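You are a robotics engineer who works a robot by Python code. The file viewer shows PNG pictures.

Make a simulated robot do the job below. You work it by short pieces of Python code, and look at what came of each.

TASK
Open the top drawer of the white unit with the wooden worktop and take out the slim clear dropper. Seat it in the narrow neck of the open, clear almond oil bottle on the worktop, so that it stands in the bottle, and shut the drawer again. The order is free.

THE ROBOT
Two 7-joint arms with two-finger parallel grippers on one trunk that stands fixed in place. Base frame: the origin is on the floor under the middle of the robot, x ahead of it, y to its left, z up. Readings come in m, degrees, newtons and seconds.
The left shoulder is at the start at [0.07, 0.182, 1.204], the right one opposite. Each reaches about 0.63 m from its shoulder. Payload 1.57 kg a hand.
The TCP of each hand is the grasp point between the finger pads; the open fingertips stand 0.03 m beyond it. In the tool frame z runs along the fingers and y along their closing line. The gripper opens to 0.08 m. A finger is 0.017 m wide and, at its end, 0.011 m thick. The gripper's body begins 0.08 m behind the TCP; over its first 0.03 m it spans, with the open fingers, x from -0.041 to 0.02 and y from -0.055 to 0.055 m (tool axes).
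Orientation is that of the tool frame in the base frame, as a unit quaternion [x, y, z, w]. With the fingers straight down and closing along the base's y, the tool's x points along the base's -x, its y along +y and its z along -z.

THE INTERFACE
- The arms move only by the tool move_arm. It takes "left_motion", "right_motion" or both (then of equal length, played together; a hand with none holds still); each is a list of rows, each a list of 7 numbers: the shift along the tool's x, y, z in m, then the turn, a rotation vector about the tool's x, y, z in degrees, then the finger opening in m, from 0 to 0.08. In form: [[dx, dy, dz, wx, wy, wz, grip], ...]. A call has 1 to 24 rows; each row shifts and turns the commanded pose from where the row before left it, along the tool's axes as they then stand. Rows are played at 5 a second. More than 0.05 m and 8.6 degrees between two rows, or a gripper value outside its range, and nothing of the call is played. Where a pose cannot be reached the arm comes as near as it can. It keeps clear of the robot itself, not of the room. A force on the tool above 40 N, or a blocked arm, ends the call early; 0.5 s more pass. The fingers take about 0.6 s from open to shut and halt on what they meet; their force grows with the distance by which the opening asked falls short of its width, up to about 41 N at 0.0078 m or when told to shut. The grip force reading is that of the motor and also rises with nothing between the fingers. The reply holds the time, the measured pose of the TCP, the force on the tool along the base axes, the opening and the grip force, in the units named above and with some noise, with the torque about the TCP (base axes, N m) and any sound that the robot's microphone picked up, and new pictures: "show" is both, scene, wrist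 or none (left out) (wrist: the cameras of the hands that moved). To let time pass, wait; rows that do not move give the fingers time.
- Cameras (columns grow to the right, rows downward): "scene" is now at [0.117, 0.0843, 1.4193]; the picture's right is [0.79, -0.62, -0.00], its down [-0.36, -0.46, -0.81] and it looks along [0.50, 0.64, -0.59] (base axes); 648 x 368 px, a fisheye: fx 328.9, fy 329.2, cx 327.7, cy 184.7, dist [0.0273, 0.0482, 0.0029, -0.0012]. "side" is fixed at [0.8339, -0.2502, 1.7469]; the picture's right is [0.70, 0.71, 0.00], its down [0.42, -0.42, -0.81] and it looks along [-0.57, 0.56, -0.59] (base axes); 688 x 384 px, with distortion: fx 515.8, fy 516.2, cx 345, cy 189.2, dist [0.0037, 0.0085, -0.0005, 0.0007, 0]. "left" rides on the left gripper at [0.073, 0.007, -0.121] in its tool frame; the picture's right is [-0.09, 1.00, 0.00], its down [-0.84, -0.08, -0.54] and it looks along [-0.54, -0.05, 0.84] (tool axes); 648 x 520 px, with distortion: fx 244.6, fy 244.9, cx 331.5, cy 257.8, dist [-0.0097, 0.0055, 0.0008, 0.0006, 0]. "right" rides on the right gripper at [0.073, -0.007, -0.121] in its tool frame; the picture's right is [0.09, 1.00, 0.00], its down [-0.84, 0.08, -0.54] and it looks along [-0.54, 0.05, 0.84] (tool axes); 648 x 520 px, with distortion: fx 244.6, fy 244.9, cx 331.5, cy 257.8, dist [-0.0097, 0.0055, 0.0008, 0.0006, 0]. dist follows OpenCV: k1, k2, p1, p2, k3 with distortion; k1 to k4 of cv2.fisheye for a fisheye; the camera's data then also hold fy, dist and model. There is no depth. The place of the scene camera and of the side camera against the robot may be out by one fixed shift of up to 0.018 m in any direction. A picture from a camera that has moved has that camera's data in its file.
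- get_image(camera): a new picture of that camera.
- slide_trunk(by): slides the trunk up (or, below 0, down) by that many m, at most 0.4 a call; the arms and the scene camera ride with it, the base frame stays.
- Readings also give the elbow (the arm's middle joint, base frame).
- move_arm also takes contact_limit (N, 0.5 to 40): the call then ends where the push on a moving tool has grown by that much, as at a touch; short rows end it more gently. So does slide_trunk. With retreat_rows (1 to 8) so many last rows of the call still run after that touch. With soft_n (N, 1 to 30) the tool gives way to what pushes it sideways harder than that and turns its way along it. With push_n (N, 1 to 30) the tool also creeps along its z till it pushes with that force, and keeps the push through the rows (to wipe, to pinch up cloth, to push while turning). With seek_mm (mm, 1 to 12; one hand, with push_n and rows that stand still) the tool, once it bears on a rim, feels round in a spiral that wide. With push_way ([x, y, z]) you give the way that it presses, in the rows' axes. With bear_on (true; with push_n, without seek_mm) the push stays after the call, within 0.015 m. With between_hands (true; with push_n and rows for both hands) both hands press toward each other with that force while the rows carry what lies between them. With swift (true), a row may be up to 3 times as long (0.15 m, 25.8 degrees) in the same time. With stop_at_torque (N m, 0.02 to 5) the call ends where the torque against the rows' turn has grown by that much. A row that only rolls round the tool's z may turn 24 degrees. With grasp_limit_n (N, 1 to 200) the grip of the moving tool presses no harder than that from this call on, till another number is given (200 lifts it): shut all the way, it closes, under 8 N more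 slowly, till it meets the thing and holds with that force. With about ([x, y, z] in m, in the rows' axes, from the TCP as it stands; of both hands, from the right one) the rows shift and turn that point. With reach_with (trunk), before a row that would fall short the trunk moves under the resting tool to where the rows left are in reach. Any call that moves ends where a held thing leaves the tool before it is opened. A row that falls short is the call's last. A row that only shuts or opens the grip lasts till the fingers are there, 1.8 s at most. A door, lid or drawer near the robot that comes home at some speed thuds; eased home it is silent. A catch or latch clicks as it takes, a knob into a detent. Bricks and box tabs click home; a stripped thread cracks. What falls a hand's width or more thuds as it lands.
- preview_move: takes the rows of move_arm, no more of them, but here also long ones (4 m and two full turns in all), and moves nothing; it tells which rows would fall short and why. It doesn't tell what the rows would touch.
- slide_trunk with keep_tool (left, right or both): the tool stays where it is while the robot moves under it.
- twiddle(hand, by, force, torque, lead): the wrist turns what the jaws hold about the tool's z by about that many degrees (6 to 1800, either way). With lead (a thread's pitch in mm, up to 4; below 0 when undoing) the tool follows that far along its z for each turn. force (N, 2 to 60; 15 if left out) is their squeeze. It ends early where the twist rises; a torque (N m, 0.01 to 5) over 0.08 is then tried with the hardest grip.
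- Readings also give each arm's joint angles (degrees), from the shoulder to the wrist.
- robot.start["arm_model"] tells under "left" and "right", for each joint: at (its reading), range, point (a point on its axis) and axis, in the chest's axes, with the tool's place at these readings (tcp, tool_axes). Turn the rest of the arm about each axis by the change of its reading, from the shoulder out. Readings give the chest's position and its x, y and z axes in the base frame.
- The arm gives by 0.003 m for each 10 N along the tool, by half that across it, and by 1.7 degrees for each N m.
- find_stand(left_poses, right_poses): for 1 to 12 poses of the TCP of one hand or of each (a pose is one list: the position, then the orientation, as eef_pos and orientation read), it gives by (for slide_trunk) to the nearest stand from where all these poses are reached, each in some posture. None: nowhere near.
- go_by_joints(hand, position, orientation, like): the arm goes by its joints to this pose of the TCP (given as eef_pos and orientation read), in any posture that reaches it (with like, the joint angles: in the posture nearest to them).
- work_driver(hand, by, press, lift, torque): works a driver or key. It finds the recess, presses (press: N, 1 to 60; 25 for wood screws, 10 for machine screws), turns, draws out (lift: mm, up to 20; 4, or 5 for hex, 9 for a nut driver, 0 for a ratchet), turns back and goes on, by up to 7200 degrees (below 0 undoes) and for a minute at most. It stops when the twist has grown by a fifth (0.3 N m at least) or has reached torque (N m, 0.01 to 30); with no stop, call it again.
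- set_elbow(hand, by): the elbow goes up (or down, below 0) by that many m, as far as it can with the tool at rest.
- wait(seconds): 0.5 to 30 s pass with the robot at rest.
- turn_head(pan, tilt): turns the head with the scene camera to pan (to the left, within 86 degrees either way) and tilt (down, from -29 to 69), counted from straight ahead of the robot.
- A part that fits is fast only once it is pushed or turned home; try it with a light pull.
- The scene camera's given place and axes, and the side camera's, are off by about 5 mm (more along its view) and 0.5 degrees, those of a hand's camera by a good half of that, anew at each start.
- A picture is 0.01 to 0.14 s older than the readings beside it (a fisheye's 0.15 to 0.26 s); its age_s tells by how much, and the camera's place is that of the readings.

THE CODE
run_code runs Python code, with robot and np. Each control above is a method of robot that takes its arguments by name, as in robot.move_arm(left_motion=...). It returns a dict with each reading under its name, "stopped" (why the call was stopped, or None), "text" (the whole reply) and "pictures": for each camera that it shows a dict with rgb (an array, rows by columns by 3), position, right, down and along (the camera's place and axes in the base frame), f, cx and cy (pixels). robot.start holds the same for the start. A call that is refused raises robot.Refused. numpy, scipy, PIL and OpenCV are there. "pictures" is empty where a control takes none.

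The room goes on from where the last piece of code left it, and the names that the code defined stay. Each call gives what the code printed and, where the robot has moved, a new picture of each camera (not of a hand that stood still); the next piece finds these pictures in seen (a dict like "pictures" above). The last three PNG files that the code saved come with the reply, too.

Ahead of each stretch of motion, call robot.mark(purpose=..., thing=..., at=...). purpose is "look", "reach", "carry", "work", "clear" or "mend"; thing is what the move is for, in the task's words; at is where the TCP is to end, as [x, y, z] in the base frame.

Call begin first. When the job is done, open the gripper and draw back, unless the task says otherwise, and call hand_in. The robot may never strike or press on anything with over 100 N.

Request:
begin()

```text
The code runs in /workdir/runs/start0.
t: 0.0
left_eef_pos: [0.2102, 0.3181, 1.3026]
left_orientation: [0.0, 1.0, 0.001, 0.0]
left_wrist_force: [-0.8, 0.1, -0.1]
left_wrist_torque: [0.02, 0.01, 0.01]
left_finger_gap: 0.0802
left_gripper_force: 0.1
left_joint angles: [160.9, -13.1, 97.7, 73.3, 23.1, 115.2, 108.3]
left_elbow: [0.1422, 0.1535, 1.4093]
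right_eef_pos: [0.2291, 0.0034, 1.2359]
right_orientation: [0.0, 1.0, 0.0, -0.001]
right_wrist_force: [0.6, -0.3, -0.3]
right_wrist_torque: [-0.02, -0.02, -0.03]
right_finger_gap: 0.0801
right_gripper_force: 0.1
right_joint angles: [128.5, 3.6, -65.3, 84.3, -50.1, 114.9, -81.4]
right_elbow: [0.2348, -0.1747, 1.3491]
trunk travel left (down, up): [-0.842, 0.098]
chest position: [0.0027, 0.0014, 1.2038]
chest axes: [[1.0, -0.0002, -0.0016], [0.0002, 1.0, -0.0011], [0.0016, 0.0011, 1.0]]
head pan, tilt: [52.0, 35.8]
at 0 s; pictures: scene, right, left, side
```

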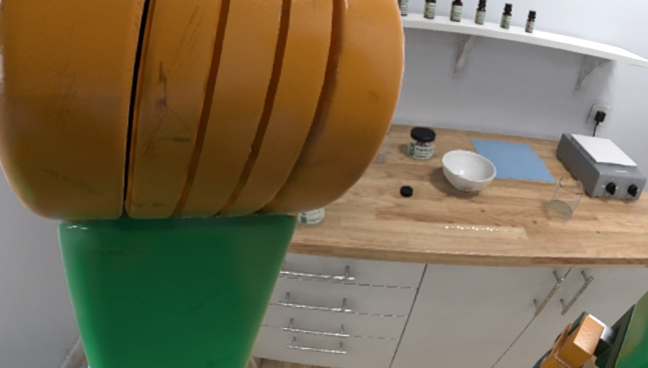

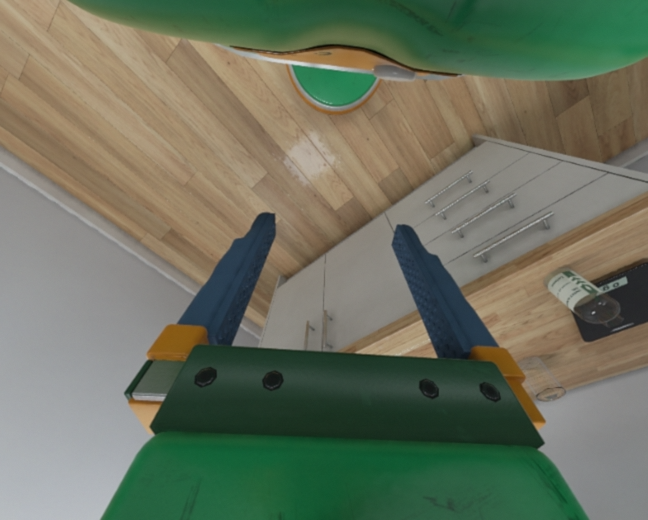

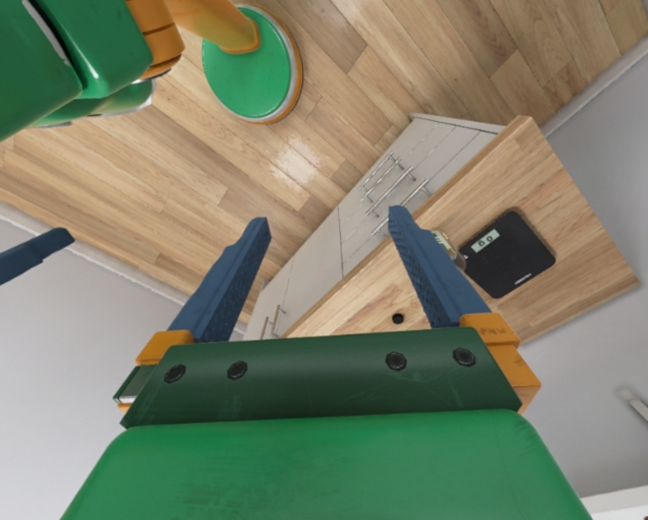

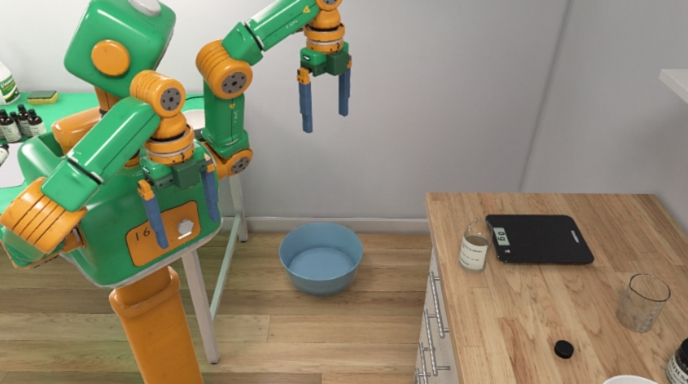

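```python
import cv2, json
from PIL import Image
s=robot.start
print(s.keys())
for k,v in s.items():
    if k not in('pictures','text'): print(k,v)
for c,p in s['pictures'].items():
    print(c,{k:v for k,v in p.items() if k!='rgb'})
def crop(p,x0,y0,x1,y1,sc,name):
    a=p['rgb'] if isinstance(p,dict) else p
    im=cv2.resize(np.ascontiguousarray(a[y0:y1,x0:x1]),None,fx=sc,fy=sc,interpolation=cv2.INTER_CUBIC)
    Image.fromarray(im).save(name)
P0=s['pictures']
crop(P0['side'],400,170,688,384,4,'a.png')
crop(P0['right'],400,130,648,400,4,'b.png')
crop(P0['left'],330,100,648,350,4,'c.png')
```

```text
dict_keys(['stopped', 'text', 't', 'left_eef_pos', 'left_orientation', 'left_wrist_force', 'left_wrist_torque', 'left_finger_gap', 'left_gripper_force', 'left_joint angles', 'left_elbow', 'right_eef_pos', 'right_orientation', 'right_wrist_force', 'right_wrist_torque', 'right_finger_gap', 'right_gripper_force', 'right_joint angles', 'right_elbow', 'trunk travel left (down, up)', 'chest position', 'chest axes', 'head pan, tilt', 'pictures', 'arm_model'])
stopped None
t 0.0
left_eef_pos [0.2102, 0.3181, 1.3026]
left_orientation [0.0, 1.0, 0.001, 0.0]
left_wrist_force [-0.8, 0.1, -0.1]
left_wrist_torque [0.02, 0.01, 0.01]
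left_finger_gap 0.0802
left_gripper_force 0.1
left_joint angles [160.9, -13.1, 97.7, 73.3, 23.1, 115.2, 108.3]
left_elbow [0.1422, 0.1535, 1.4093]
right_eef_pos [0.2291, 0.0034, 1.2359]
right_orientation [0.0, 1.0, 0.0, -0.001]
right_wrist_force [0.6, -0.3, -0.3]
right_wrist_torque [-0.02, -0.02, -0.03]
right_finger_gap 0.0801
right_gripper_force 0.1
right_joint angles [128.5, 3.6, -65.3, 84.3, -50.1, 114.9, -81.4]
right_elbow [0.2348, -0.1747, 1.3491]
trunk travel left (down, up) [-0.842, 0.098]
chest position [0.0027, 0.0014, 1.2038]
chest axes [[1.0, -0.0002, -0.0016], [0.0002, 1.0, -0.0011], [0.0016, 0.0011, 1.0]]
head pan, tilt [52.0, 35.8]
arm_model {'left': {'at': [160.85, -13.15, 97.69, 73.3, 23.07, 115.16, 108.26], 'range': [[-66.0, 170.0], [-23.0, 147.0], [-147.0, 147.0], [2.0, 144.0], [-164.0, 164.0], [-115.0, 115.0], [-172.0, 172.0]], 'point': [[0.068, 0.1285, 0.0001], [0.068, 0.1807, 0.0001], [0.0888, 0.1658, 0.0604], [0.1419, 0.1524, 0.2049], [0.1657, 0.1967, 0.2511], [0.2045, 0.3144, 0.3097], [0.2046, 0.3145, 0.2547]], 'axis': [[0.0, -1.0, -0.0011], [-0.9452, -0.0004, 0.3264], [-0.3179, 0.2285, -0.9202], [-0.9268, 0.1299, 0.3524], [-0.2829, -0.8585, -0.4277], [-0.9495, 0.3139, -0.002], [-0.0028, -0.0021, 1.0]], 'slides': [False, False, False, False, False, False, False], 'tcp': [0.2051, 0.3149, 0.0997], 'tool_axes': [[-1.0, 0.0006, -0.0028], [0.0006, 1.0, 0.0021], [0.0028, 0.0021, -1.0]]}, 'right': {'at': [128.51, 3.56, -65.33, 84.25, -50.11, 114.95, -81.37], 'range': [[-66.0, 170.0], [-23.0, 147.0], [-147.0, 147.0], [2.0, 144.0], [-164.0, 164.0], [-115.0, 115.0], [-172.0, 172.0]], 'point': [[0.068, -0.1311, -0.0002], [0.068, -0.1833, -0.0003], [0.1191, -0.1874, 0.0405], [0.2335, -0.1767, 0.1438], [0.2425, -0.1224, 0.1842], [0.2238, 0.0004, 0.2421], [0.2239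, 0.0005, 0.1871]], 'axis': [[0.0, -1.0, -0.0011], [0.6239, 0.0008, -0.7815], [0.78, -0.0628, 0.6226], [-0.5872, -0.4174, 0.6935], [-0.1371, 0.8957, 0.423], [-0.9887, -0.1501, -0.0026], [0.0024, 0.0017, -1.0]], 'slides': [False, False, False, False, False, False, False], 'tcp': [0.2243, 0.0008, 0.0321], 'tool_axes': [[-1.0, -0.0001, -0.0024], [-0.0001, 1.0, 0.0017], [0.0024, 0.0017, -1.0]]}}
scene {'position': array([0.117 , 0.0843, 1.4193]), 'right': array([ 7.879e-01, -6.158e-01, -6.000e-04]), 'down': array([-0.3612, -0.4612, -0.8105]), 'along': array([ 0.4988,  0.6388, -0.5858]), 'f': 328.9, 'cx': 327.7, 'cy': 184.7, 'fy': 329.2, 'dist': array([ 0.0273,  0.0482,  0.0029, -0.0012]), 'model': 'fisheye', 'age_s': 0.177}
right {'position': array([ 0.1541, -0.004 ,  1.3566]), 'right': array([-9.380e-02,  9.956e-01,  4.000e-04]), 'down': array([0.8366, 0.0785, 0.5422]), 'along': array([ 0.5397,  0.0511, -0.8403]), 'f': 244.6, 'cx': 331.5, 'cy': 257.8, 'fy': 244.9, 'dist': array([-0.0097,  0.0055,  0.0008,  0.0006,  0.    ]), 'model': 'radial', 'age_s': 0.051}
left {'position': array([0.1339, 0.3227, 1.4252]), 'right': array([0.0938, 0.9956, 0.001 ]), 'down': array([ 0.8373, -0.0795,  0.541 ]), 'along': array([ 0.5387, -0.0499, -0.841 ]), 'f': 244.6, 'cx': 331.5, 'cy': 257.8, 'fy': 244.9, 'dist': array([-0.0097,  0.0055,  0.0008,  0.0006,  0.    ]), 'model': 'radial', 'age_s': 0.035}
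side {'position': array([ 0.8339, -0.2502,  1.7469]), 'right': array([0.7014, 0.7128, 0.    ]), 'down': array([ 0.4229, -0.4161, -0.805 ]), 'along': array([-0.5738,  0.5646, -0.5933]), 'f': 515.8, 'cx': 345.0, 'cy': 189.2, 'fy': 516.2, 'dist': array([ 0.0037,  0.0085, -0.0005,  0.0007,  0.    ]), 'model': 'radial', 'age_s': 0.054}
at 0 s; pictures: a.png, b.png, c.png
```

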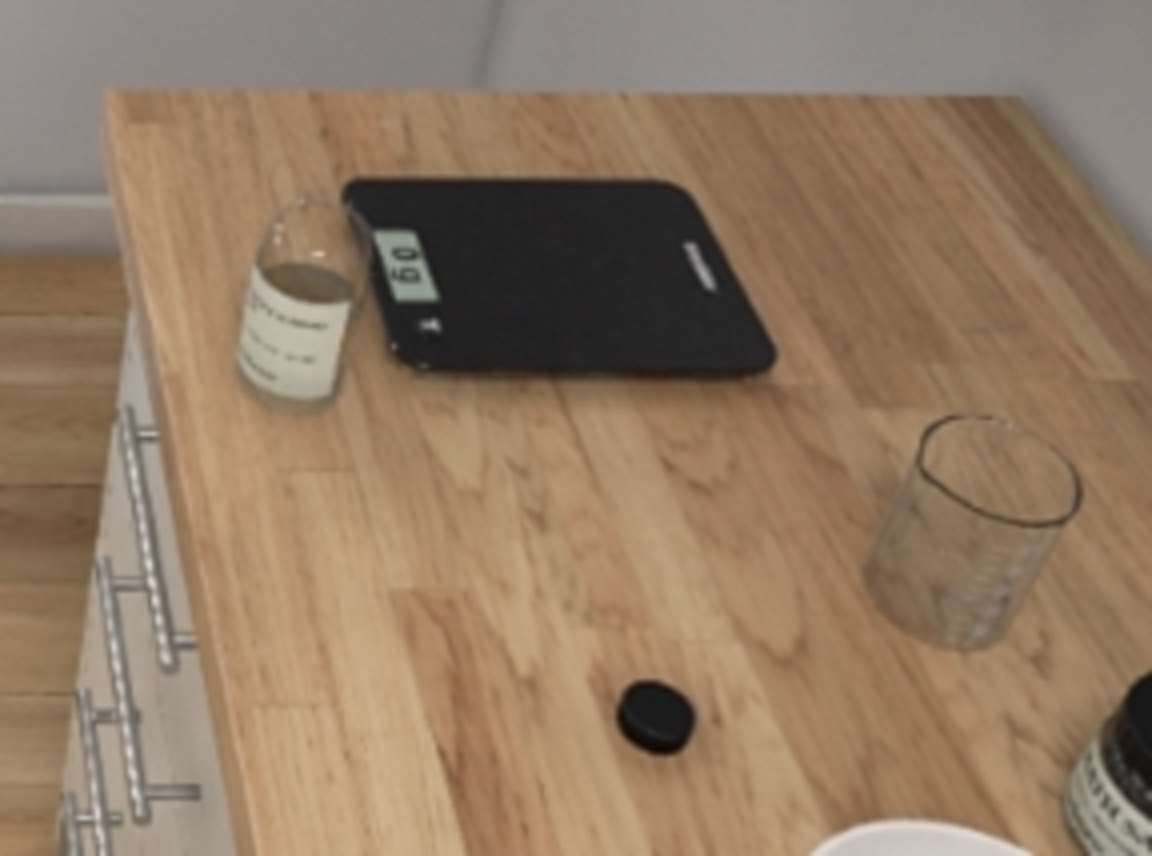

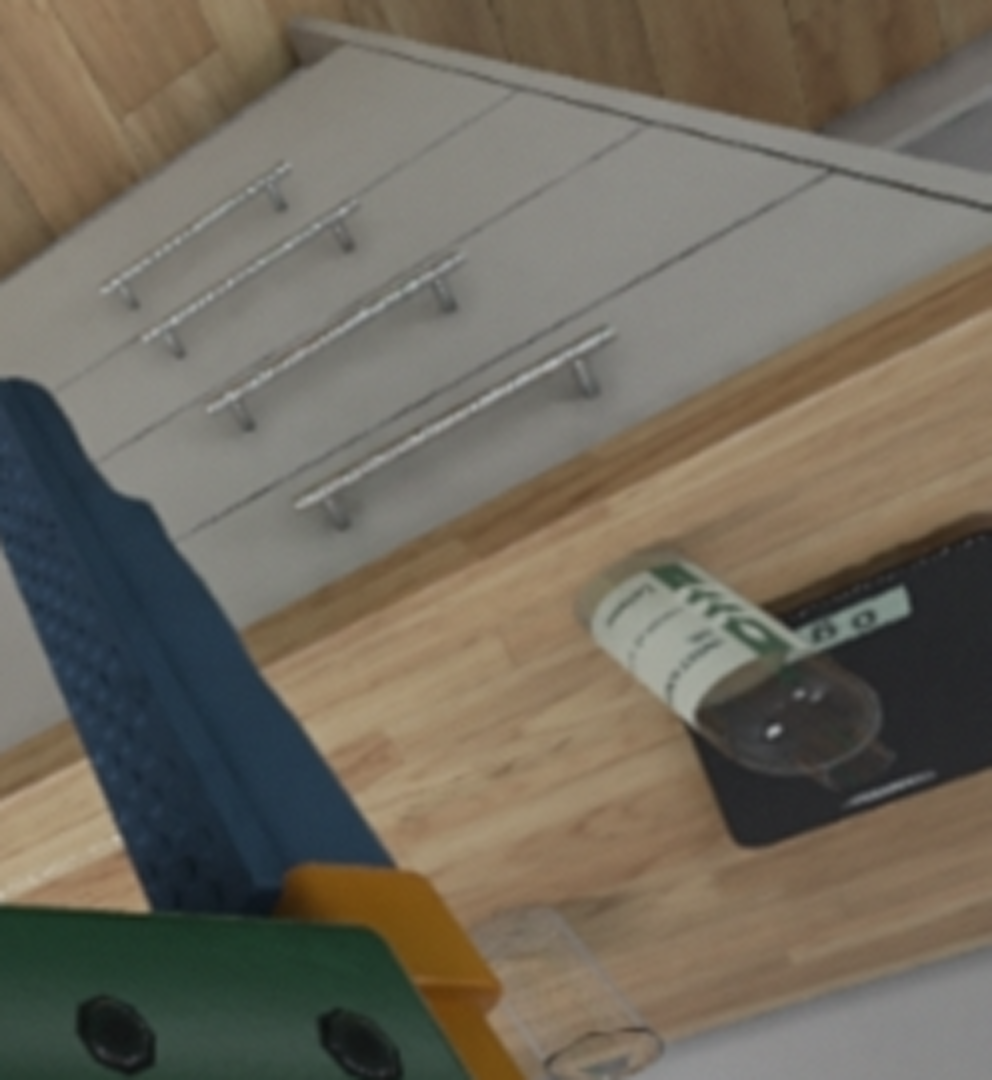

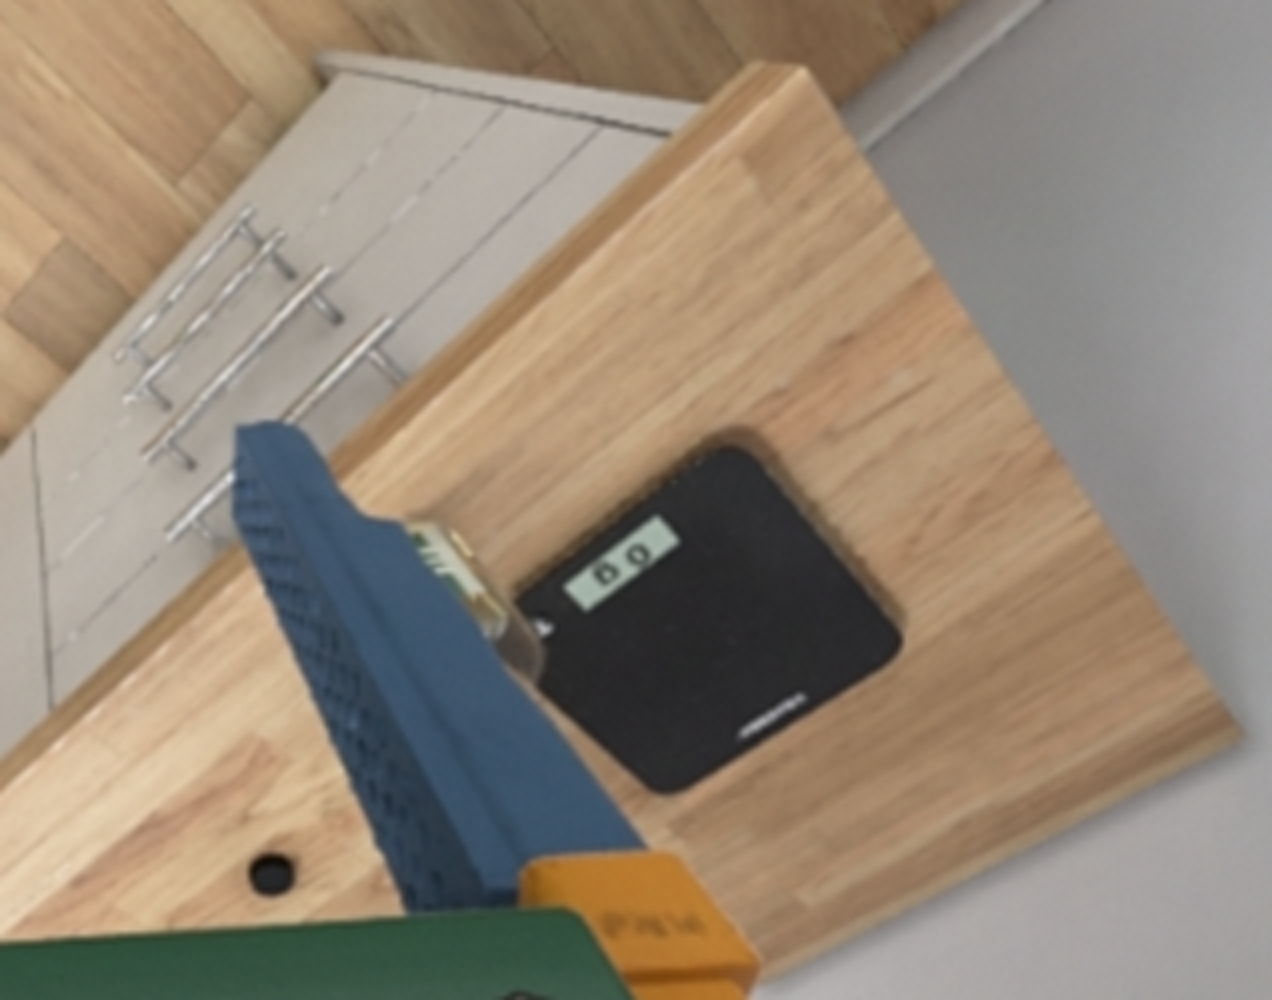

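```python
from scipy.spatial.transform import Rotation as Rot, Slerp
from scipy.optimize import least_squares
np.set_printoptions(precision=4,suppress=True,linewidth=160)
def KK(p): return np.array([[p['f'],0,p['cx']],[0,p.get('fy',p['f']),p['cy']],[0,0,1.]])
def RR(p): return np.stack([p['right'],p['down'],p['along']],1)
def ray(p,uv):
    pt=np.array(uv,float).reshape(1,1,2)
    if p.get('model')=='fisheye': n=cv2.fisheye.undistortPoints(pt,KK(p),np.array(p['dist'],float))
    else: n=cv2.undistortPoints(pt,KK(p),np.array(p['dist'],float))
    d=RR(p)@np.array([*n.ravel(),1.]); return np.array(p['position'],float),d/np.linalg.norm(d)
def proj(p,X):
    X=np.array(X,float).reshape(-1,3); Y=(X-p['position'])@RR(p)
    if p.get('model')=='fisheye': u,_=cv2.fisheye.projectPoints(Y.reshape(-1,1,3),np.zeros(3),np.zeros(3),KK(p),np.array(p['dist'],float))
    else: u,_=cv2.projectPoints(Y.reshape(-1,1,3),np.zeros(3),np.zeros(3),KK(p),np.array(p['dist'],float))
    return u.reshape(-1,2)
def tri(obs,v=True):
    A=np.zeros((3,3));b=np.zeros(3)
    for p,uv in obs:
        o,d=ray(p,uv);M=np.eye(3)-np.outer(d,d);A+=M;b+=M@o
    X=np.linalg.solve(A,b)
    if v: print('  X',X,'res',[np.round(proj(p,X)[0]-np.array(uv),1).tolist() for p,uv in obs])
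    return X
def onz(p,uv,z):
    o,d=ray(p,uv);return o+d*(z-o[2])/d[2]
def cc(o,sc,u,v): return ((u+.5)/sc-.5+o[0],(v+.5)/sc-.5+o[1])
A=lambda u,v:(P0['side'],cc((400,170),4,u,v))
B=lambda u,v:(P0['right'],cc((400,130),4,u,v))
C=lambda u,v:(P0['left'],cc((330,100),4,u,v))
print('handle');h1=tri([A(170,668),B(297,505),C(168,537)]);h2=tri([A(125,408),B(612,331),C(390,320)])
print(np.linalg.norm(h1-h2),(h1+h2)/2,np.degrees(np.arctan2(*(h1-h2)[1::-1])))
print('handle2');tri([A(141,820),B(209,411),C(146,457)]);tri([A(104,558),B(464,256),C(328,270)])
print('corner');tri([A(107,92),C(806,67)]);tri([A(1022,97),C(1246,738)])
print('cap');tri([A(657,708),C(272,875),(P0['scene'],(406,189))])
print('display');tri([A(405,265),B(845,625),C(622,563)])
print('bottle base');tri([A(288,375),B(645,600)])
print('post');tri([B(590,392),C(403,383)],True);tri([B(447,307),C(338,320)],True)
crop(P0['scene'],250,110,648,368,3,'a.png')
crop(P0['side'],450,200,510,280,12,'b.png')
crop(P0['right'],535,255,640,340,10,'c.png')
```

```text
handle
  X [0.4655 0.4094 0.8044] res [[-1.5, 0.9], [0.5, -0.4], [0.9, 1.0]]
  X [0.3262 0.5487 0.8052] res [[-1.2, 1.3], [1.7, -1.0], [0.8, 1.6]]
0.19698341958710697 [0.3959 0.479  0.8048] -45.009477450369154
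handle2
  X [0.465  0.4095 0.6629] res [[-0.9, 0.6], [0.6, -1.0], [0.4, 1.3]]
  X [0.3265 0.5483 0.6651] res [[-1.1, 1.0], [1.1, -0.8], [0.6, 1.3]]
corner
  X [0.1924 0.6861 0.9125] res [[-0.8, 0.6], [1.5, 0.5]]
  X [0.6263 1.1164 0.9119] res [[-0.7, 1.1], [1.8, 0.7]]
cap
  X [0.6848 0.4745 0.9242] res [[-2.2, -0.8], [3.5, 0.8], [3.1, 2.1]]
display
  X [0.4394 0.6516 0.9325] res [[-0.8, 1.4], [1.8, -0.8], [0.7, 1.5]]
bottle base
  X [0.4395 0.5358 0.9268] res [[-0.0, 0.1], [0.1, -0.0]]
post
  X [0.3686 0.562  0.7985] res [[0.3, -1.0], [-0.0, 0.9]]
  X [0.3668 0.5601 0.6554] res [[0.3, -1.1], [-0.0, 1.0]]
at 0 s; pictures: a.png, b.png, c.png
```

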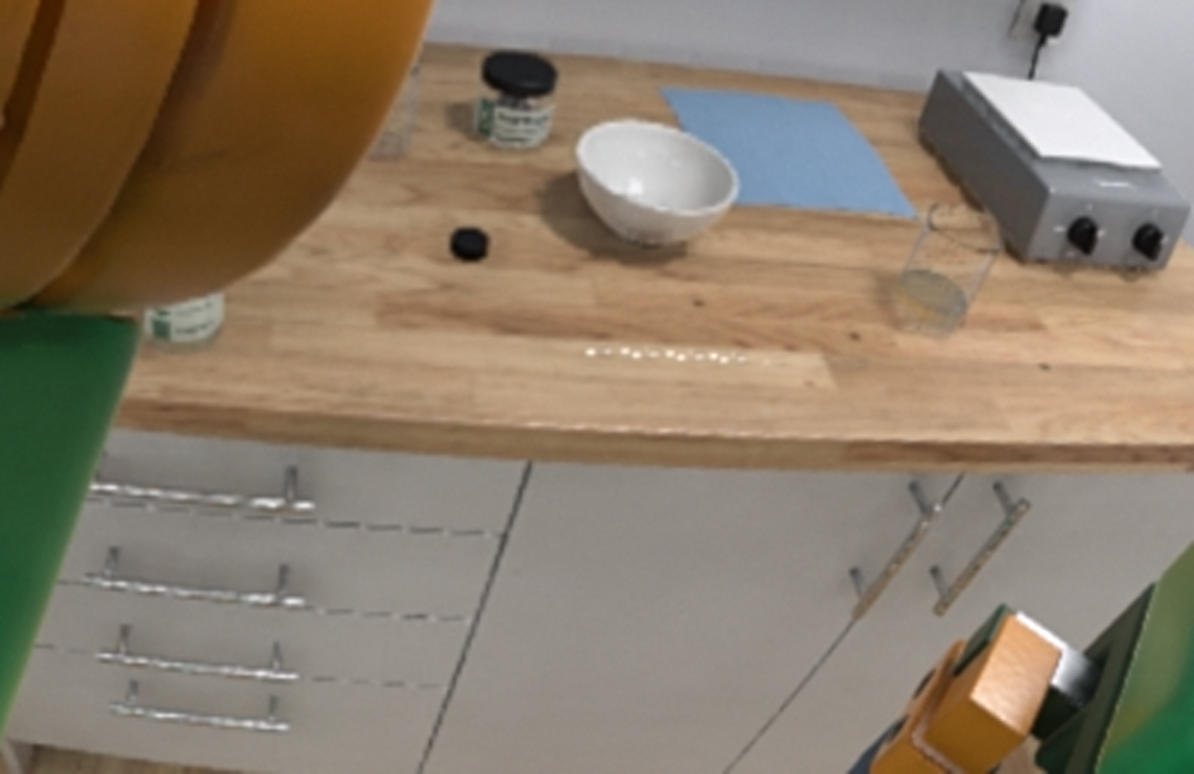

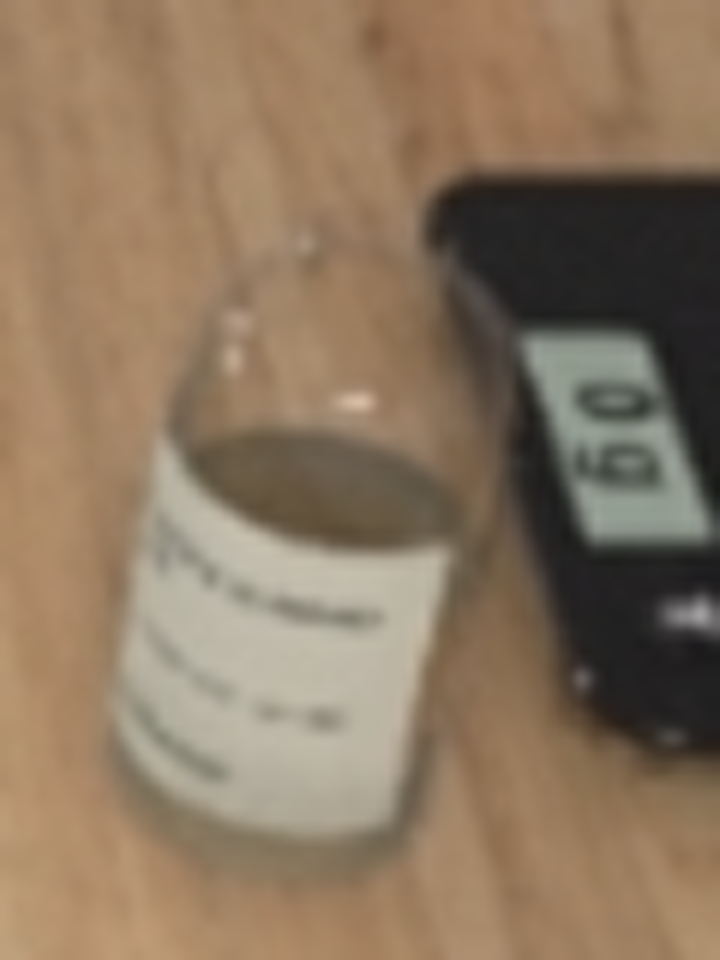

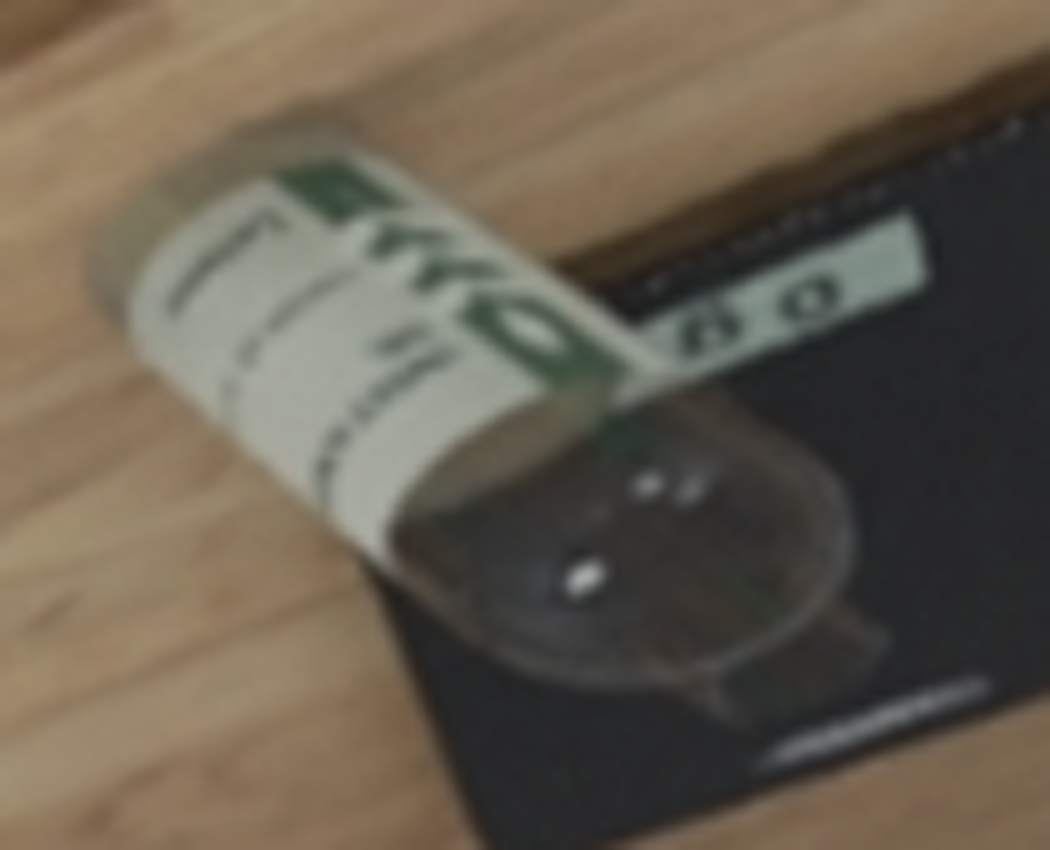

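```python
N=np.array([1,1,0])/2**.5; T=np.array([-1,1,0])/2**.5; Z=np.array([0,0,1.])
U=np.stack([N,T,Z],1)
def W(n,t,z): return U@np.array([n,t,z],float)
def NT(X): return np.array(X)@U
last=robot.start
def pose(h='left',r=None):
    r=r or last
    return np.array(r[h+'_eef_pos']),Rot.from_quat(r[h+'_orientation'])
def frame(z,x=None,y=None):
    z=np.array(z,float);z/=np.linalg.norm(z)
    if x is not None:
        x=np.array(x,float);x=x-z*(x@z);x/=np.linalg.norm(x);y=np.cross(z,x)
    else:
        y=np.array(y,float);y=y-z*(y@z);y/=np.linalg.norm(y);x=np.cross(y,z)
    return Rot.from_matrix(np.stack([x,y,z],1))
def torows(p0,R0,seq):
    rows=[];p,R=p0,R0
    for q,Q,g in seq:
        rows.append([*map(float,R.inv().apply(q-p)),*map(float,np.degrees((R.inv()*Q).as_rotvec())),float(g)]);p,R=q,Q
    return rows
def ease(n,k=0.6):
    s=np.arange(1,n+1)/n
    return (1-k)*s+k*(0.5-0.5*np.cos(np.pi*s))
def bez(P,s):
    P=[np.array(p,float) for p in P]
    while len(P)>1: P=[(1-s)*a+s*b for a,b in zip(P[:-1],P[1:])]
    return P[0]
def path(P,R0,R1,g0,g1,n,k=0.6):
    sl=Slerp([0,1],Rot.concatenate([R0,R1]))
    return [(bez(P,s),sl(min(s,1)),g0+(g1-g0)*min(s,1)) for s in ease(n,k)]
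def chk(rows):
    r=np.array(rows);print(len(r),'rows; max step',np.linalg.norm(r[:,:3],axis=1).max().round(4),np.linalg.norm(r[:,3:6],axis=1).max().round(2))
AM=robot.start['arm_model']
def fk(q,h='left',chest=None):
    m=AM[h];R=np.eye(3);t=np.zeros(3);pts=[]
    for i in range(7):
        p=np.array(m['point'][i]);a=np.array(m['axis'][i]);a=a/np.linalg.norm(a)
        pts.append(R@p+t)
        Ri=Rot.from_rotvec(a*np.radians(q[i]-m['at'][i])).as_matrix()
        t=R@(p-Ri@p)+t;R=R@Ri
    c=np.array(chest if chest is not None else last['chest position'])
    return R@np.array(m['tcp'])+t+c,Rot.from_matrix(R@np.array(m['tool_axes']).T),np.array(pts)+c
def ik(p,R,q0,h='left',chest=None):
    rg=np.array(AM[h]['range'])
    q0=np.clip(q0,rg[:,0]+.01,rg[:,1]-.01)
    def f(q):
        a,b,_=fk(q,h,chest);return np.r_[(a-p)*100,(b*R.inv()).as_rotvec()*20,(q-q0)*0.001]
    s=least_squares(f,q0,bounds=(rg[:,0],rg[:,1]))
    return s.x,np.linalg.norm(s.fun[:6])
hc=(h1+h2)/2;print(NT(hc))
p0,R0=pose()
for pit in (25,35,45):
    a=np.radians(pit);zz=N*np.cos(a)-Z*np.sin(a);Rh=frame(zz,x=T)
    pg=hc-0.012*zz;pre=pg-0.08*zz
    seq=path([p0,W(0.40,0.07,1.0),pre],R0,Rh,.08,.045,16)+[(pg,Rh,.045)]+[(pg-N*d,Rh,0) for d in (.1,.2,.25,.3,.35)]
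    rows=torows(p0,R0,seq)
    r=robot.preview_move(left_motion=rows);print(pit,r['text'])
    q=np.array(last['left_joint angles'])
    for i,(p,R,g) in enumerate(seq):
        q,e=ik(p,R,q)
        if i%4==3 or i>15:print(i,q.round(0),round(e,3),NT(fk(q)[2][3]))
```

```text
[0.6186 0.0588 0.8048]
25 left hand would fall short: row 3, 4, 5, 6, 7, 8, 9, 10, 11, 12, 13, 14, 15, 16, 17, 18, 19, 20, 21, 22 (row 3: the arm would meet the robot's body; short by 0.03 m and 4.0 degrees; another posture of the arm reaches the last pose; with reach_with the robot looks for a place from which the rows are in reach)
3 [170. -23. 118. 115.  20.  71. 107.] 0.881 [ 0.1638 -0.0015  1.4077]
7 [159.  -1. 146. 144.  27.  -7. 104.] 2.318 [0.2524 0.0165 1.4011]
11 [ 86. -13. 147. 128.  19. -64. 154.] 0.0 [ 0.3041 -0.0986  1.1721]
15 [ 63.  -7. 144.  94.  37. -64. 139.] 0.0 [ 0.3018 -0.0623  1.0893]
16 [ 55.   7. 142.  59.  39. -45. 128.] 0.0 [ 0.3244 -0.0094  1.0654]
17 [ 55.  -8. 147.  87.  45. -65. 135.] 0.0 [ 0.284  -0.0536  1.064 ]
18 [ 44. -23. 147.  96.  60. -75. 142.] 1.255 [ 0.2173 -0.0643  1.042 ]
19 [ 32. -23. 147.  88.  65. -84. 141.] 3.772 [ 0.1928 -0.0398  1.0198]
20 [ 18. -23. 147.  71.  73. -92. 132.] 5.623 [ 0.1601 -0.007   1.0028]
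21 [   2.  -23.  147.   40.   80. -100.  112.] 6.307 [0.1197 0.0334 0.9975]
35 left hand would fall short: row 3, 4, 5, 6, 7, 8, 9, 10, 11, 12, 13, 14, 15, 16, 17, 18, 19, 20, 21, 22 (row 3: the arm would meet the robot's body; short by 0.03 m and 4.0 degrees; another posture of the arm reaches the last pose; with reach_with the robot looks for a place from which the rows are in reach)
3 [170. -23. 118. 114.  20.  72. 106.] 0.385 [ 0.1638 -0.0015  1.4077]
7 [162.   1. 144. 144.  29.  -3.  97.] 1.044 [0.2483 0.0312 1.4066]
11 [100.  -3. 147. 130.   3. -57. 148.] 0.0 [ 0.3327 -0.0765  1.2226]
15 [ 77.  -1. 146. 103.  17. -59. 141.] 0.0 [ 0.3329 -0.0621  1.1363]
16 [ 65.  10. 145.  67.  18. -39. 136.] 0.0 [ 0.3452 -0.0161  1.0968]
17 [ 64.  -6. 147.  96.  29. -60. 141.] 0.0 [ 0.303  -0.0626  1.091 ]
18 [ 52. -23. 147. 109.  43. -71. 152.] 1.235 [ 0.2334 -0.0805  1.0631]
19 [ 42. -23. 147. 109.  45. -82. 156.] 4.001 [ 0.2151 -0.0621  1.0396]
20 [ 30. -23. 147. 103.  51. -91. 157.] 6.473 [ 0.1888 -0.0358  1.017 ]
21 [ 13. -23. 147.  78.  64. -97. 143.] 8.403 [0.146  0.0071 0.9991]
45 left hand would fall short: row 3, 4, 5, 6, 7, 8, 9, 10, 11, 12, 13, 14, 15, 16, 17, 18, 19, 20, 21, 22 (row 3: the arm would meet the robot's body; short by 0.009 m and 1.0 degrees; another posture of the arm reaches the last pose; with reach_with the robot looks for a place from which the rows are in reach)
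3 [169. -23. 117. 114.  21.  74. 105.] 0.0 [ 0.1664 -0.0038  1.407 ]
7 [164.   1. 141. 143.  32.   3.  90.] 0.0 [0.2455 0.0361 1.4087]
11 [113.   7. 147. 127.  -9. -43. 140.] 0.0 [ 0.3512 -0.0386  1.2723]
15 [ 90.   8. 147. 104.  -2. -48. 139.] 0.0 [ 0.3597 -0.0443  1.187 ]
16 [ 73.  15. 147.  68.  -3. -30. 146.] 0.0 [ 0.3631 -0.0104  1.1249]
17 [ 73.  -2. 147. 100.  11. -53. 146.] 0.0 [ 0.3255 -0.0617  1.1208]
18 [ 61. -23. 147. 117.  28. -66. 158.] 0.371 [ 0.2477 -0.0948  1.0886]
19 [ 53. -23. 147. 121.  27. -78. 163.] 3.129 [ 0.2351 -0.0822  1.0658]
20 [ 43. -23. 147. 122.  30. -90. 167.] 5.715 [ 0.2171 -0.0641  1.0418]
21 [  32.  -23.  147.  119.   35. -100.  169.] 8.161 [ 0.1922 -0.0392  1.0194]
at 0 s; pictures: scene, side
```

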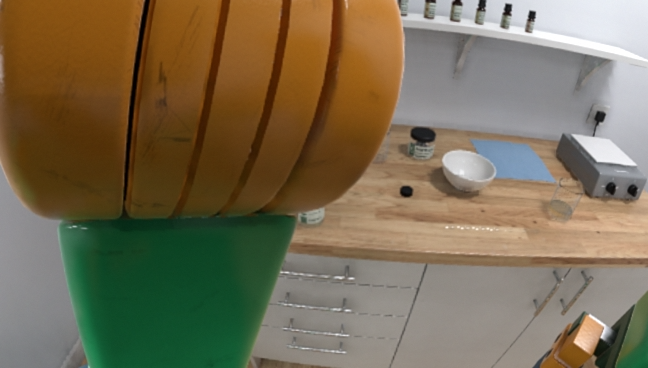

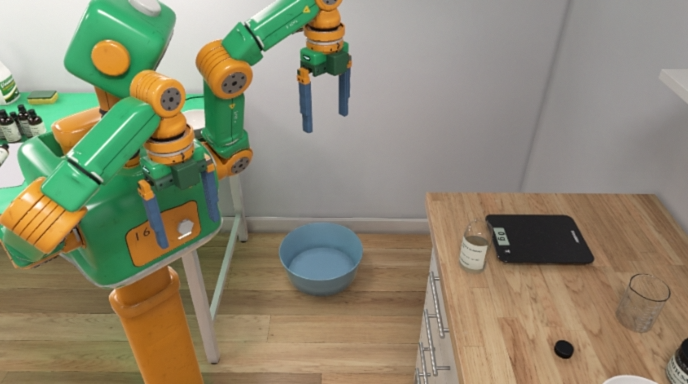

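```python
rg=np.array(AM['left']['range'])
def margin(q,h='left'):
    rg=np.array(AM[h]['range']);return np.minimum(q-rg[:,0],rg[:,1]-q).min()
rng=np.random.default_rng(0)
def sols(p,R,n=14,h='left',chest=None):
    out=[]
    for i in range(n):
        q,e=ik(p,R,rng.uniform(rg[:,0],rg[:,1])*.7,h,chest)
        if e<.05 and all(np.abs(q-o).max()>20 for o in out): out.append(q)
    return out
import time;t0=time.time()
for pit in (35,):
  for sx in (1,-1):
    a=np.radians(pit);zz=N*np.cos(a)-Z*np.sin(a);Rh=frame(zz,x=sx*T)
    pg=hc-0.012*zz;pre=pg-0.08*zz
    print('pit',pit,sx)
    for q in sols(pre,Rh):
        q0=q.copy();ms=[]
        for p in [pg]+[pg-N*d for d in (.1,.2,.25,.3)]:
            q,e=ik(p,Rh,q);ms.append((round(margin(q)),round(e,1)))
        print(q0.round(0),NT(fk(q0)[2][3]),'->',q.round(0),[m[0] for m in ms])
print(time.time()-t0)
```

```text
pit 35 1
[  77.   -0.  147.  103. -163.   59.  -40.] [ 0.3351 -0.0605  1.1379] -> [  30.  -23.  147.  103. -129.   91.  -23.] [1, 0, 0, 0, 0]
[  17.  -22.   70.  103.    7.  -40. -129.] [ 0.1836 -0.0134  1.0048] -> [-57. -18.   2. 111. -94. -28.  14.] [20, 0, 0, 0, 5]
[-16.  58. -22. 103. -17. -60.  12.] [0.2964 0.2171 1.0806] -> [-40.  30. -42. 111. -64. -81.  27.] [65, 48, 34, 30, 26]
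[  47.  -23.  106.  103. -163.   46.    9.] [ 0.2372 -0.0721  1.0556] -> [  30.  -23.  147.  103. -129.   91.  -23.] [4, 0, 0, 0, 0]
[-14.   6.  27. 103. -13. -42. -60.] [0.1792 0.1234 0.989 ] -> [-57. -18.   2. 111. -94. -28.  14.] [37, 20, 0, 0, 5]
[ 16.  72. -69. 103. -12. -65.  35.] [0.3438 0.1985 1.1226] -> [  -8.   43.  -84.  111.  -43. -107.   45.] [65, 47, 26, 16, 8]
[-21.  26.  10. 103. -18. -49. -29.] [0.2145 0.1826 1.0139] -> [-57. -11.  -3. 111. -89. -36.  14.] [50, 37, 21, 13, 9]
[ 71.  -8. 138. 103.  18. -56. 151.] [ 0.3112 -0.0742  1.1188] -> [ 30. -23. 147. 103.  51. -91. 157.] [11, 6, 0, 0, 0]
pit 35 -1
[-22.  35.   3. 103. 161.  52. -16.] [0.2364 0.2008 1.0308] -> [-55.   3. -14. 111.  99.  51.  16.] [5, 17, 25, 18, 11]
[ 20. -23.  74. 103.   9. -40.  46.] [ 0.1886 -0.0234  1.0099] -> [-57. -23.   7. 116. -75. -22. 172.] [19, 0, 0, 0, 0]
[  -9.   65.  -36.  103.  -15.  -62. -159.] [0.3164 0.213  1.098 ] -> [ -30.   37.  -56.  111.  -58.  -92. -148.] [8, 19, 22, 23, 23]
[ -5.  -7.  40. 103.  -7. -40.  96.] [0.1691 0.0737 0.9847] -> [-57. -23.   7. 116. -75. -22. 172.] [30, 11, 0, 0, 0]
[-14.   6.  27. 103. -13. -42. 120.] [0.1793 0.1234 0.989 ] -> [-57. -23.   7. 116. -75. -22. 172.] [37, 20, 0, 0, 0]
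[-17.  14.  20. 103. 164.  45. -46.] [0.1916 0.1509 0.9971] -> [-57. -18.   2. 111.  86.  28.  14.] [2, 11, 5, 0, 5]
3.409196138381958
at 0 s; pictures: none, as the robot has not moved
```

```python
qs=np.array(last['left_joint angles'])
pit=35
a=np.radians(pit);zz=N*np.cos(a)-Z*np.sin(a);Rh=frame(zz,x=T)
pg=hc-0.012*zz;pre=pg-0.10*zz
for seed in ([-16,58,-22,103,-17,-60,12],[16,72,-69,103,-12,-65,35],[-21,26,10,103,-18,-49,-29]):
    q1,e=ik(pre,Rh,np.array(seed,float));print(q1.round(0),e)
    seq=[]
    for s_ in np.linspace(0,1,11):
        p,R,pts=fk(qs+(q1-qs)*s_);print(round(s_,1),NT(p),NT(R.apply([0,0,1])).round(2),'elbow',NT(pts[3]).round(2),'wrist',NT(pts[5]).round(2))
```

```text
[-21.  60. -21. 110. -17. -65.  14.] 5.742231218105496e-05
0.0 [0.3705 0.0767 1.3035] [ 0. -0. -1.] elbow [0.21 0.01 1.41] wrist [0.37 0.08 1.51]
0.1 [0.4156 0.1626 1.2618] [-0.07  0.36 -0.93] elbow [ 0.27 -0.01  1.38] wrist [0.43 0.09 1.46]
0.2 [0.4198 0.2544 1.2696] [-0.21  0.73 -0.65] elbow [ 0.32 -0.03  1.33] wrist [0.46 0.1  1.41]
0.3 [0.4123 0.3075 1.3372] [-0.31  0.94 -0.14] elbow [ 0.36 -0.03  1.27] wrist [0.48 0.11 1.37]
0.4 [0.4273 0.2879 1.4324] [-0.26  0.86  0.44] elbow [ 0.38 -0.01  1.21] wrist [0.48 0.11 1.34]
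0.5 [0.48   0.1945 1.4957] [-0.02  0.51  0.86] elbow [0.38 0.02 1.15] wrist [0.48 0.09 1.31]
0.6 [0.5565 0.0637 1.4746] [0.34 0.04 0.94] elbow [0.37 0.05 1.11] wrist [0.49 0.06 1.28]
0.7 [ 0.622  -0.0478  1.3559] [ 0.67 -0.34  0.66] elbow [0.36 0.1  1.08] wrist [0.48 0.02 1.22]
0.8 [ 0.6431 -0.0914  1.174 ] [ 0.87 -0.47  0.16] elbow [0.33 0.15 1.06] wrist [0.46 0.01 1.14]
0.9 [ 0.607  -0.0497  0.9919] [ 0.9  -0.32 -0.31] elbow [0.31 0.19 1.07] wrist [0.42 0.02 1.06]
1.0 [0.5269 0.0588 0.869 ] [ 0.82  0.   -0.57] elbow [0.3  0.23 1.09] wrist [0.35 0.06 0.99]
[ 15.  75. -69. 110. -12. -70.  36.] 4.0234896017566385e-05
0.0 [0.3705 0.0767 1.3035] [ 0. -0. -1.] elbow [0.21 0.01 1.41] wrist [0.37 0.08 1.51]
0.1 [0.4057 0.184  1.2751] [-0.02  0.33 -0.94] elbow [ 0.27 -0.    1.39] wrist [0.41 0.11 1.47]
0.2 [0.3841 0.2888 1.3024] [-0.19  0.71 -0.68] elbow [ 0.31 -0.    1.36] wrist [0.42 0.14 1.45]
0.3 [0.3396 0.3347 1.3975] [-0.39  0.9  -0.18] elbow [ 0.35 -0.    1.31] wrist [0.42 0.14 1.44]
0.4 [0.3214 0.2824 1.5223] [-0.46  0.77  0.43] elbow [0.38 0.01 1.27] wrist [0.42 0.12 1.43]
0.5 [0.3598 0.1386 1.6027] [-0.31  0.33  0.89] elbow [0.39 0.03 1.22] wrist [0.43 0.07 1.42]
0.6 [ 0.4461 -0.0397  1.5736] [ 0.03 -0.23  0.97] elbow [0.4  0.06 1.18] wrist [0.44 0.01 1.37]
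0.7 [ 0.5391 -0.1729  1.4222] [ 0.43 -0.63  0.65] elbow [0.39 0.09 1.14] wrist [ 0.45 -0.04  1.29]
0.8 [ 0.593  -0.2001  1.1987] [ 0.71 -0.7   0.11] elbow [0.38 0.13 1.12] wrist [ 0.44 -0.05  1.18]
0.9 [ 0.5853 -0.1096  0.9889] [ 0.83 -0.43 -0.37] elbow [0.36 0.17 1.12] wrist [ 0.41 -0.02  1.07]
1.0 [0.5269 0.0588 0.869 ] [ 0.82 -0.   -0.57] elbow [0.34 0.2  1.13] wrist [0.35 0.06 0.99]
[-25.  25.  11. 110. -19. -52. -29.] 4.0288451413345246e-05
0.0 [0.3705 0.0767 1.3035] [ 0. -0. -1.] elbow [0.21 0.01 1.41] wrist [0.37 0.08 1.51]
0.1 [0.4174 0.1399 1.263 ] [-0.06  0.38 -0.92] elbow [ 0.26 -0.02  1.38] wrist [0.43 0.06 1.46]
0.2 [0.4391 0.2091 1.2594] [-0.14  0.74 -0.66] elbow [ 0.31 -0.05  1.33] wrist [0.47 0.05 1.4 ]
0.3 [0.4553 0.2542 1.296 ] [-0.17  0.96 -0.22] elbow [ 0.34 -0.06  1.27] wrist [0.49 0.05 1.34]
0.4 [0.4853 0.2527 1.3505] [-0.07  0.96  0.28] elbow [ 0.35 -0.06  1.2 ] wrist [0.5  0.05 1.29]
0.5 [0.5354 0.2012 1.3853] [0.17 0.73 0.67] elbow [ 0.35 -0.04  1.14] wrist [0.5  0.05 1.25]
0.6 [0.595  0.1183 1.3665] [0.49 0.36 0.8 ] elbow [ 0.34 -0.01  1.08] wrist [0.49 0.04 1.2 ]
0.7 [0.6415 0.037  1.2812] [0.78 0.01 0.63] elbow [0.31 0.04 1.03] wrist [0.48 0.04 1.15]
0.8 [ 0.6514 -0.0099  1.1446] [ 0.95 -0.2   0.24] elbow [0.28 0.09 1.01] wrist [0.45 0.03 1.09]
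0.9 [ 0.6121 -0.0026  0.993 ] [ 0.96 -0.2  -0.22] elbow [0.24 0.14 1.  ] wrist [0.41 0.04 1.04]
1.0 [0.5269 0.0588 0.869 ] [ 0.82 -0.   -0.57] elbow [0.2  0.19 1.02] wrist [0.35 0.06 0.99]
at 0 s; pictures: none, as the robot has not moved
```

```python
print({k:v for k,v in r.items() if k!='pictures'})
import itertools
for c1,c2 in [((0.50,0.15,1.25),(0.52,0.15,1.0)),((0.50,0.25,1.25),(0.50,0.30,0.95)),((0.45,0.35,1.25),(0.45,0.40,0.9)),((0.55,0.08,1.25),(0.55,0.06,1.0))]:
    seq=path([p0,W(*c1),W(*c2),pre],R0,Rh,.08,.045,18,0.3)+[(pg,Rh,.045)]+[(pg-N*d,Rh,0) for d in (.1,.15,.2,.25,.3)]
    rows=torows(p0,R0,seq)
    r=robot.preview_move(left_motion=rows);print(c1,c2,r['text'])
    q=np.array(last['left_joint angles'])
    for i,(p,R,g) in enumerate(seq):
        q,e=ik(p,R,q)
        if i%4==1 or i>21:print(i,q.round(0),round(e,3),NT(fk(q)[2][3]))
```

```text
{'stopped': None, 'text': "left hand would fall short: row 3, 4, 5, 6, 7, 8, 9, 10, 11, 12, 13, 14, 15, 16, 17, 18, 19, 20, 21, 22 (row 3: the arm would meet the robot's body; short by 0.009 m and 1.0 degrees; another posture of the arm reaches the last pose; with reach_with the robot looks for a place from which the rows are in reach)", 'left hand would fall short': "row 3, 4, 5, 6, 7, 8, 9, 10, 11, 12, 13, 14, 15, 16, 17, 18, 19, 20, 21, 22 (row 3: the arm would meet the robot's body; short by 0.009 m and 1.0 degrees; another posture of the arm reaches the last pose; with reach_with the robot looks for a place from which the rows are in reach)"}
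(0.5, 0.15, 1.25) (0.52, 0.15, 1.0) left hand would fall short: row 15, 16, 17, 18, 19, 20, 21, 22, 23, 24 (row 15: joint 5 at its end (1 is at the shoulder); short by 0.018 m and 3.0 degrees; another posture of the arm reaches the last pose; with reach_with the robot looks for a place from which the rows are in reach)
1 [160. -11.  99.  77.  24. 104. 104.] 0.0 [0.2207 0.0092 1.4079]
5 [158. -11. 104. 100.  29.  68.  88.] 0.0 [0.2268 0.004  1.4047]
9 [166.   9. 126. 128.  40.   6.  65.] 0.0 [0.26   0.071  1.4077]
13 [155.  60. 147. 130.  12. -54.  61.] 0.0 [0.358  0.1753 1.2862]
17 [170. 111. 142. 110. -15. -67.  25.] 0.0 [0.3203 0.2181 1.1103]
21 [155. 133. 138. 110. -42. -78.  29.] 0.0 [0.2489 0.2216 1.0526]
22 [151. 138. 133. 112. -50. -84.  30.] 0.0 [0.2233 0.2235 1.0449]
23 [147. 145. 128. 111. -59. -89.  31.] 0.0 [0.1946 0.2219 1.0381]
(0.5, 0.25, 1.25) (0.5, 0.3, 0.95) left hand would fall short: row 15, 16, 17, 18, 19, 20, 21, 22, 23, 24 (row 15: joint 5 at its end (1 is at the shoulder); short by 0.014 m and 2.0 degrees; another posture of the arm reaches the last pose; with reach_with the robot looks for a place from which the rows are in reach)
1 [162.  -8.  97.  77.  21. 103. 101.] 0.0 [0.2236 0.023  1.4115]
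5 [166.   1.  99.  98.  22.  63.  81.] 0.0 [0.2375 0.0572 1.4144]
9 [170.  23. 105. 122.  76.  15.   9.] 0.002 [0.2794 0.1245 1.3936]
13 [117.  35. 135. 125. 159.  61. -55.] 0.0 [0.389  0.0659 1.2659]
17 [ 93.  19. 147. 111. 164.  65. -44.] 5.092 [ 0.3814 -0.0054  1.1967]
21 [ 76.  11. 147. 121. 164.  83. -35.] 9.579 [ 0.3587 -0.0256  1.1341]
22 [ 71.   8. 147. 129. 164.  93. -35.] 11.155 [ 0.3493 -0.0298  1.1185]
23 [ 66.   6. 147. 135. 164. 102. -34.] 12.943 [ 0.3366 -0.0321  1.0992]
(0.45, 0.35, 1.25) (0.45, 0.4, 0.9) left hand would fall short: row 17, 18, 19, 20 (row 17: joint 3, 5 at its end (1 is at the shoulder); short by 0.033 m and 2.0 degrees; another posture of the arm reaches the last pose; with reach_with the robot looks for a place from which the rows are in reach)
1 [165.  -7.  96.  79.  17. 101.  97.] 0.0 [0.2168 0.034  1.4154]
5 [170.   7.  86.  98.  22.  62.  66.] 0.0 [0.2384 0.0885 1.415 ]
9 [170.  33.  84. 116.  83.  31. -10.] 0.001 [0.2949 0.1563 1.3733]
13 [150.  64. 117. 121. 151.  54. -85.] 0.0 [0.3572 0.1895 1.2679]
17 [ 166.  113.  147.  110.  164.   67. -158.] 0.134 [0.3138 0.2205 1.1045]
21 [ 155.  133.  138.  110.  138.   78. -151.] 0.0 [0.2488 0.2216 1.0526]
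22 [ 151.  138.  133.  112.  130.   84. -150.] 0.0 [0.2232 0.2235 1.0449]
23 [ 147.  145.  128.  111.  121.   89. -149.] 0.0 [0.1945 0.2219 1.0381]
(0.55, 0.08, 1.25) (0.55, 0.06, 1.0) left hand would fall short: row 22, 23, 24 (row 22: the arm would meet the robot's body; short by 0.034 m and 0.0 degrees; another posture of the arm reaches the last pose; with reach_with the robot looks for a place from which the rows are in reach)
1 [157. -10. 100.  73.  26. 106. 107.] 0.0 [0.2291 0.0039 1.4041]
5 [150. -12. 107.  92.  35.  73.  96.] 0.0 [ 0.2434 -0.0194  1.3894]
9 [150.  -2. 132. 119.  54.  16.  69.] 0.0 [ 0.2715 -0.0007  1.3864]
13 [ 94. -15. 125. 125. 161.  51.  -0.] 0.0 [ 0.303  -0.1021  1.2083]
17 [-21.  11.  21. 110. 164.  48. 132.] 0.007 [0.1752 0.1528 0.9973]
21 [-35. -19.  23. 110. 140.  21. 137.] 0.0 [0.0615 0.1092 1.0209]
22 [-46. -23.  16. 112. 113.  18. 163.] 0.001 [0.0296 0.1156 1.0472]
23 [-57. -23.   7. 116. 105.  22. 172.] 1.422 [0.0098 0.1309 1.0738]
at 0 s; pictures: scene, side
```

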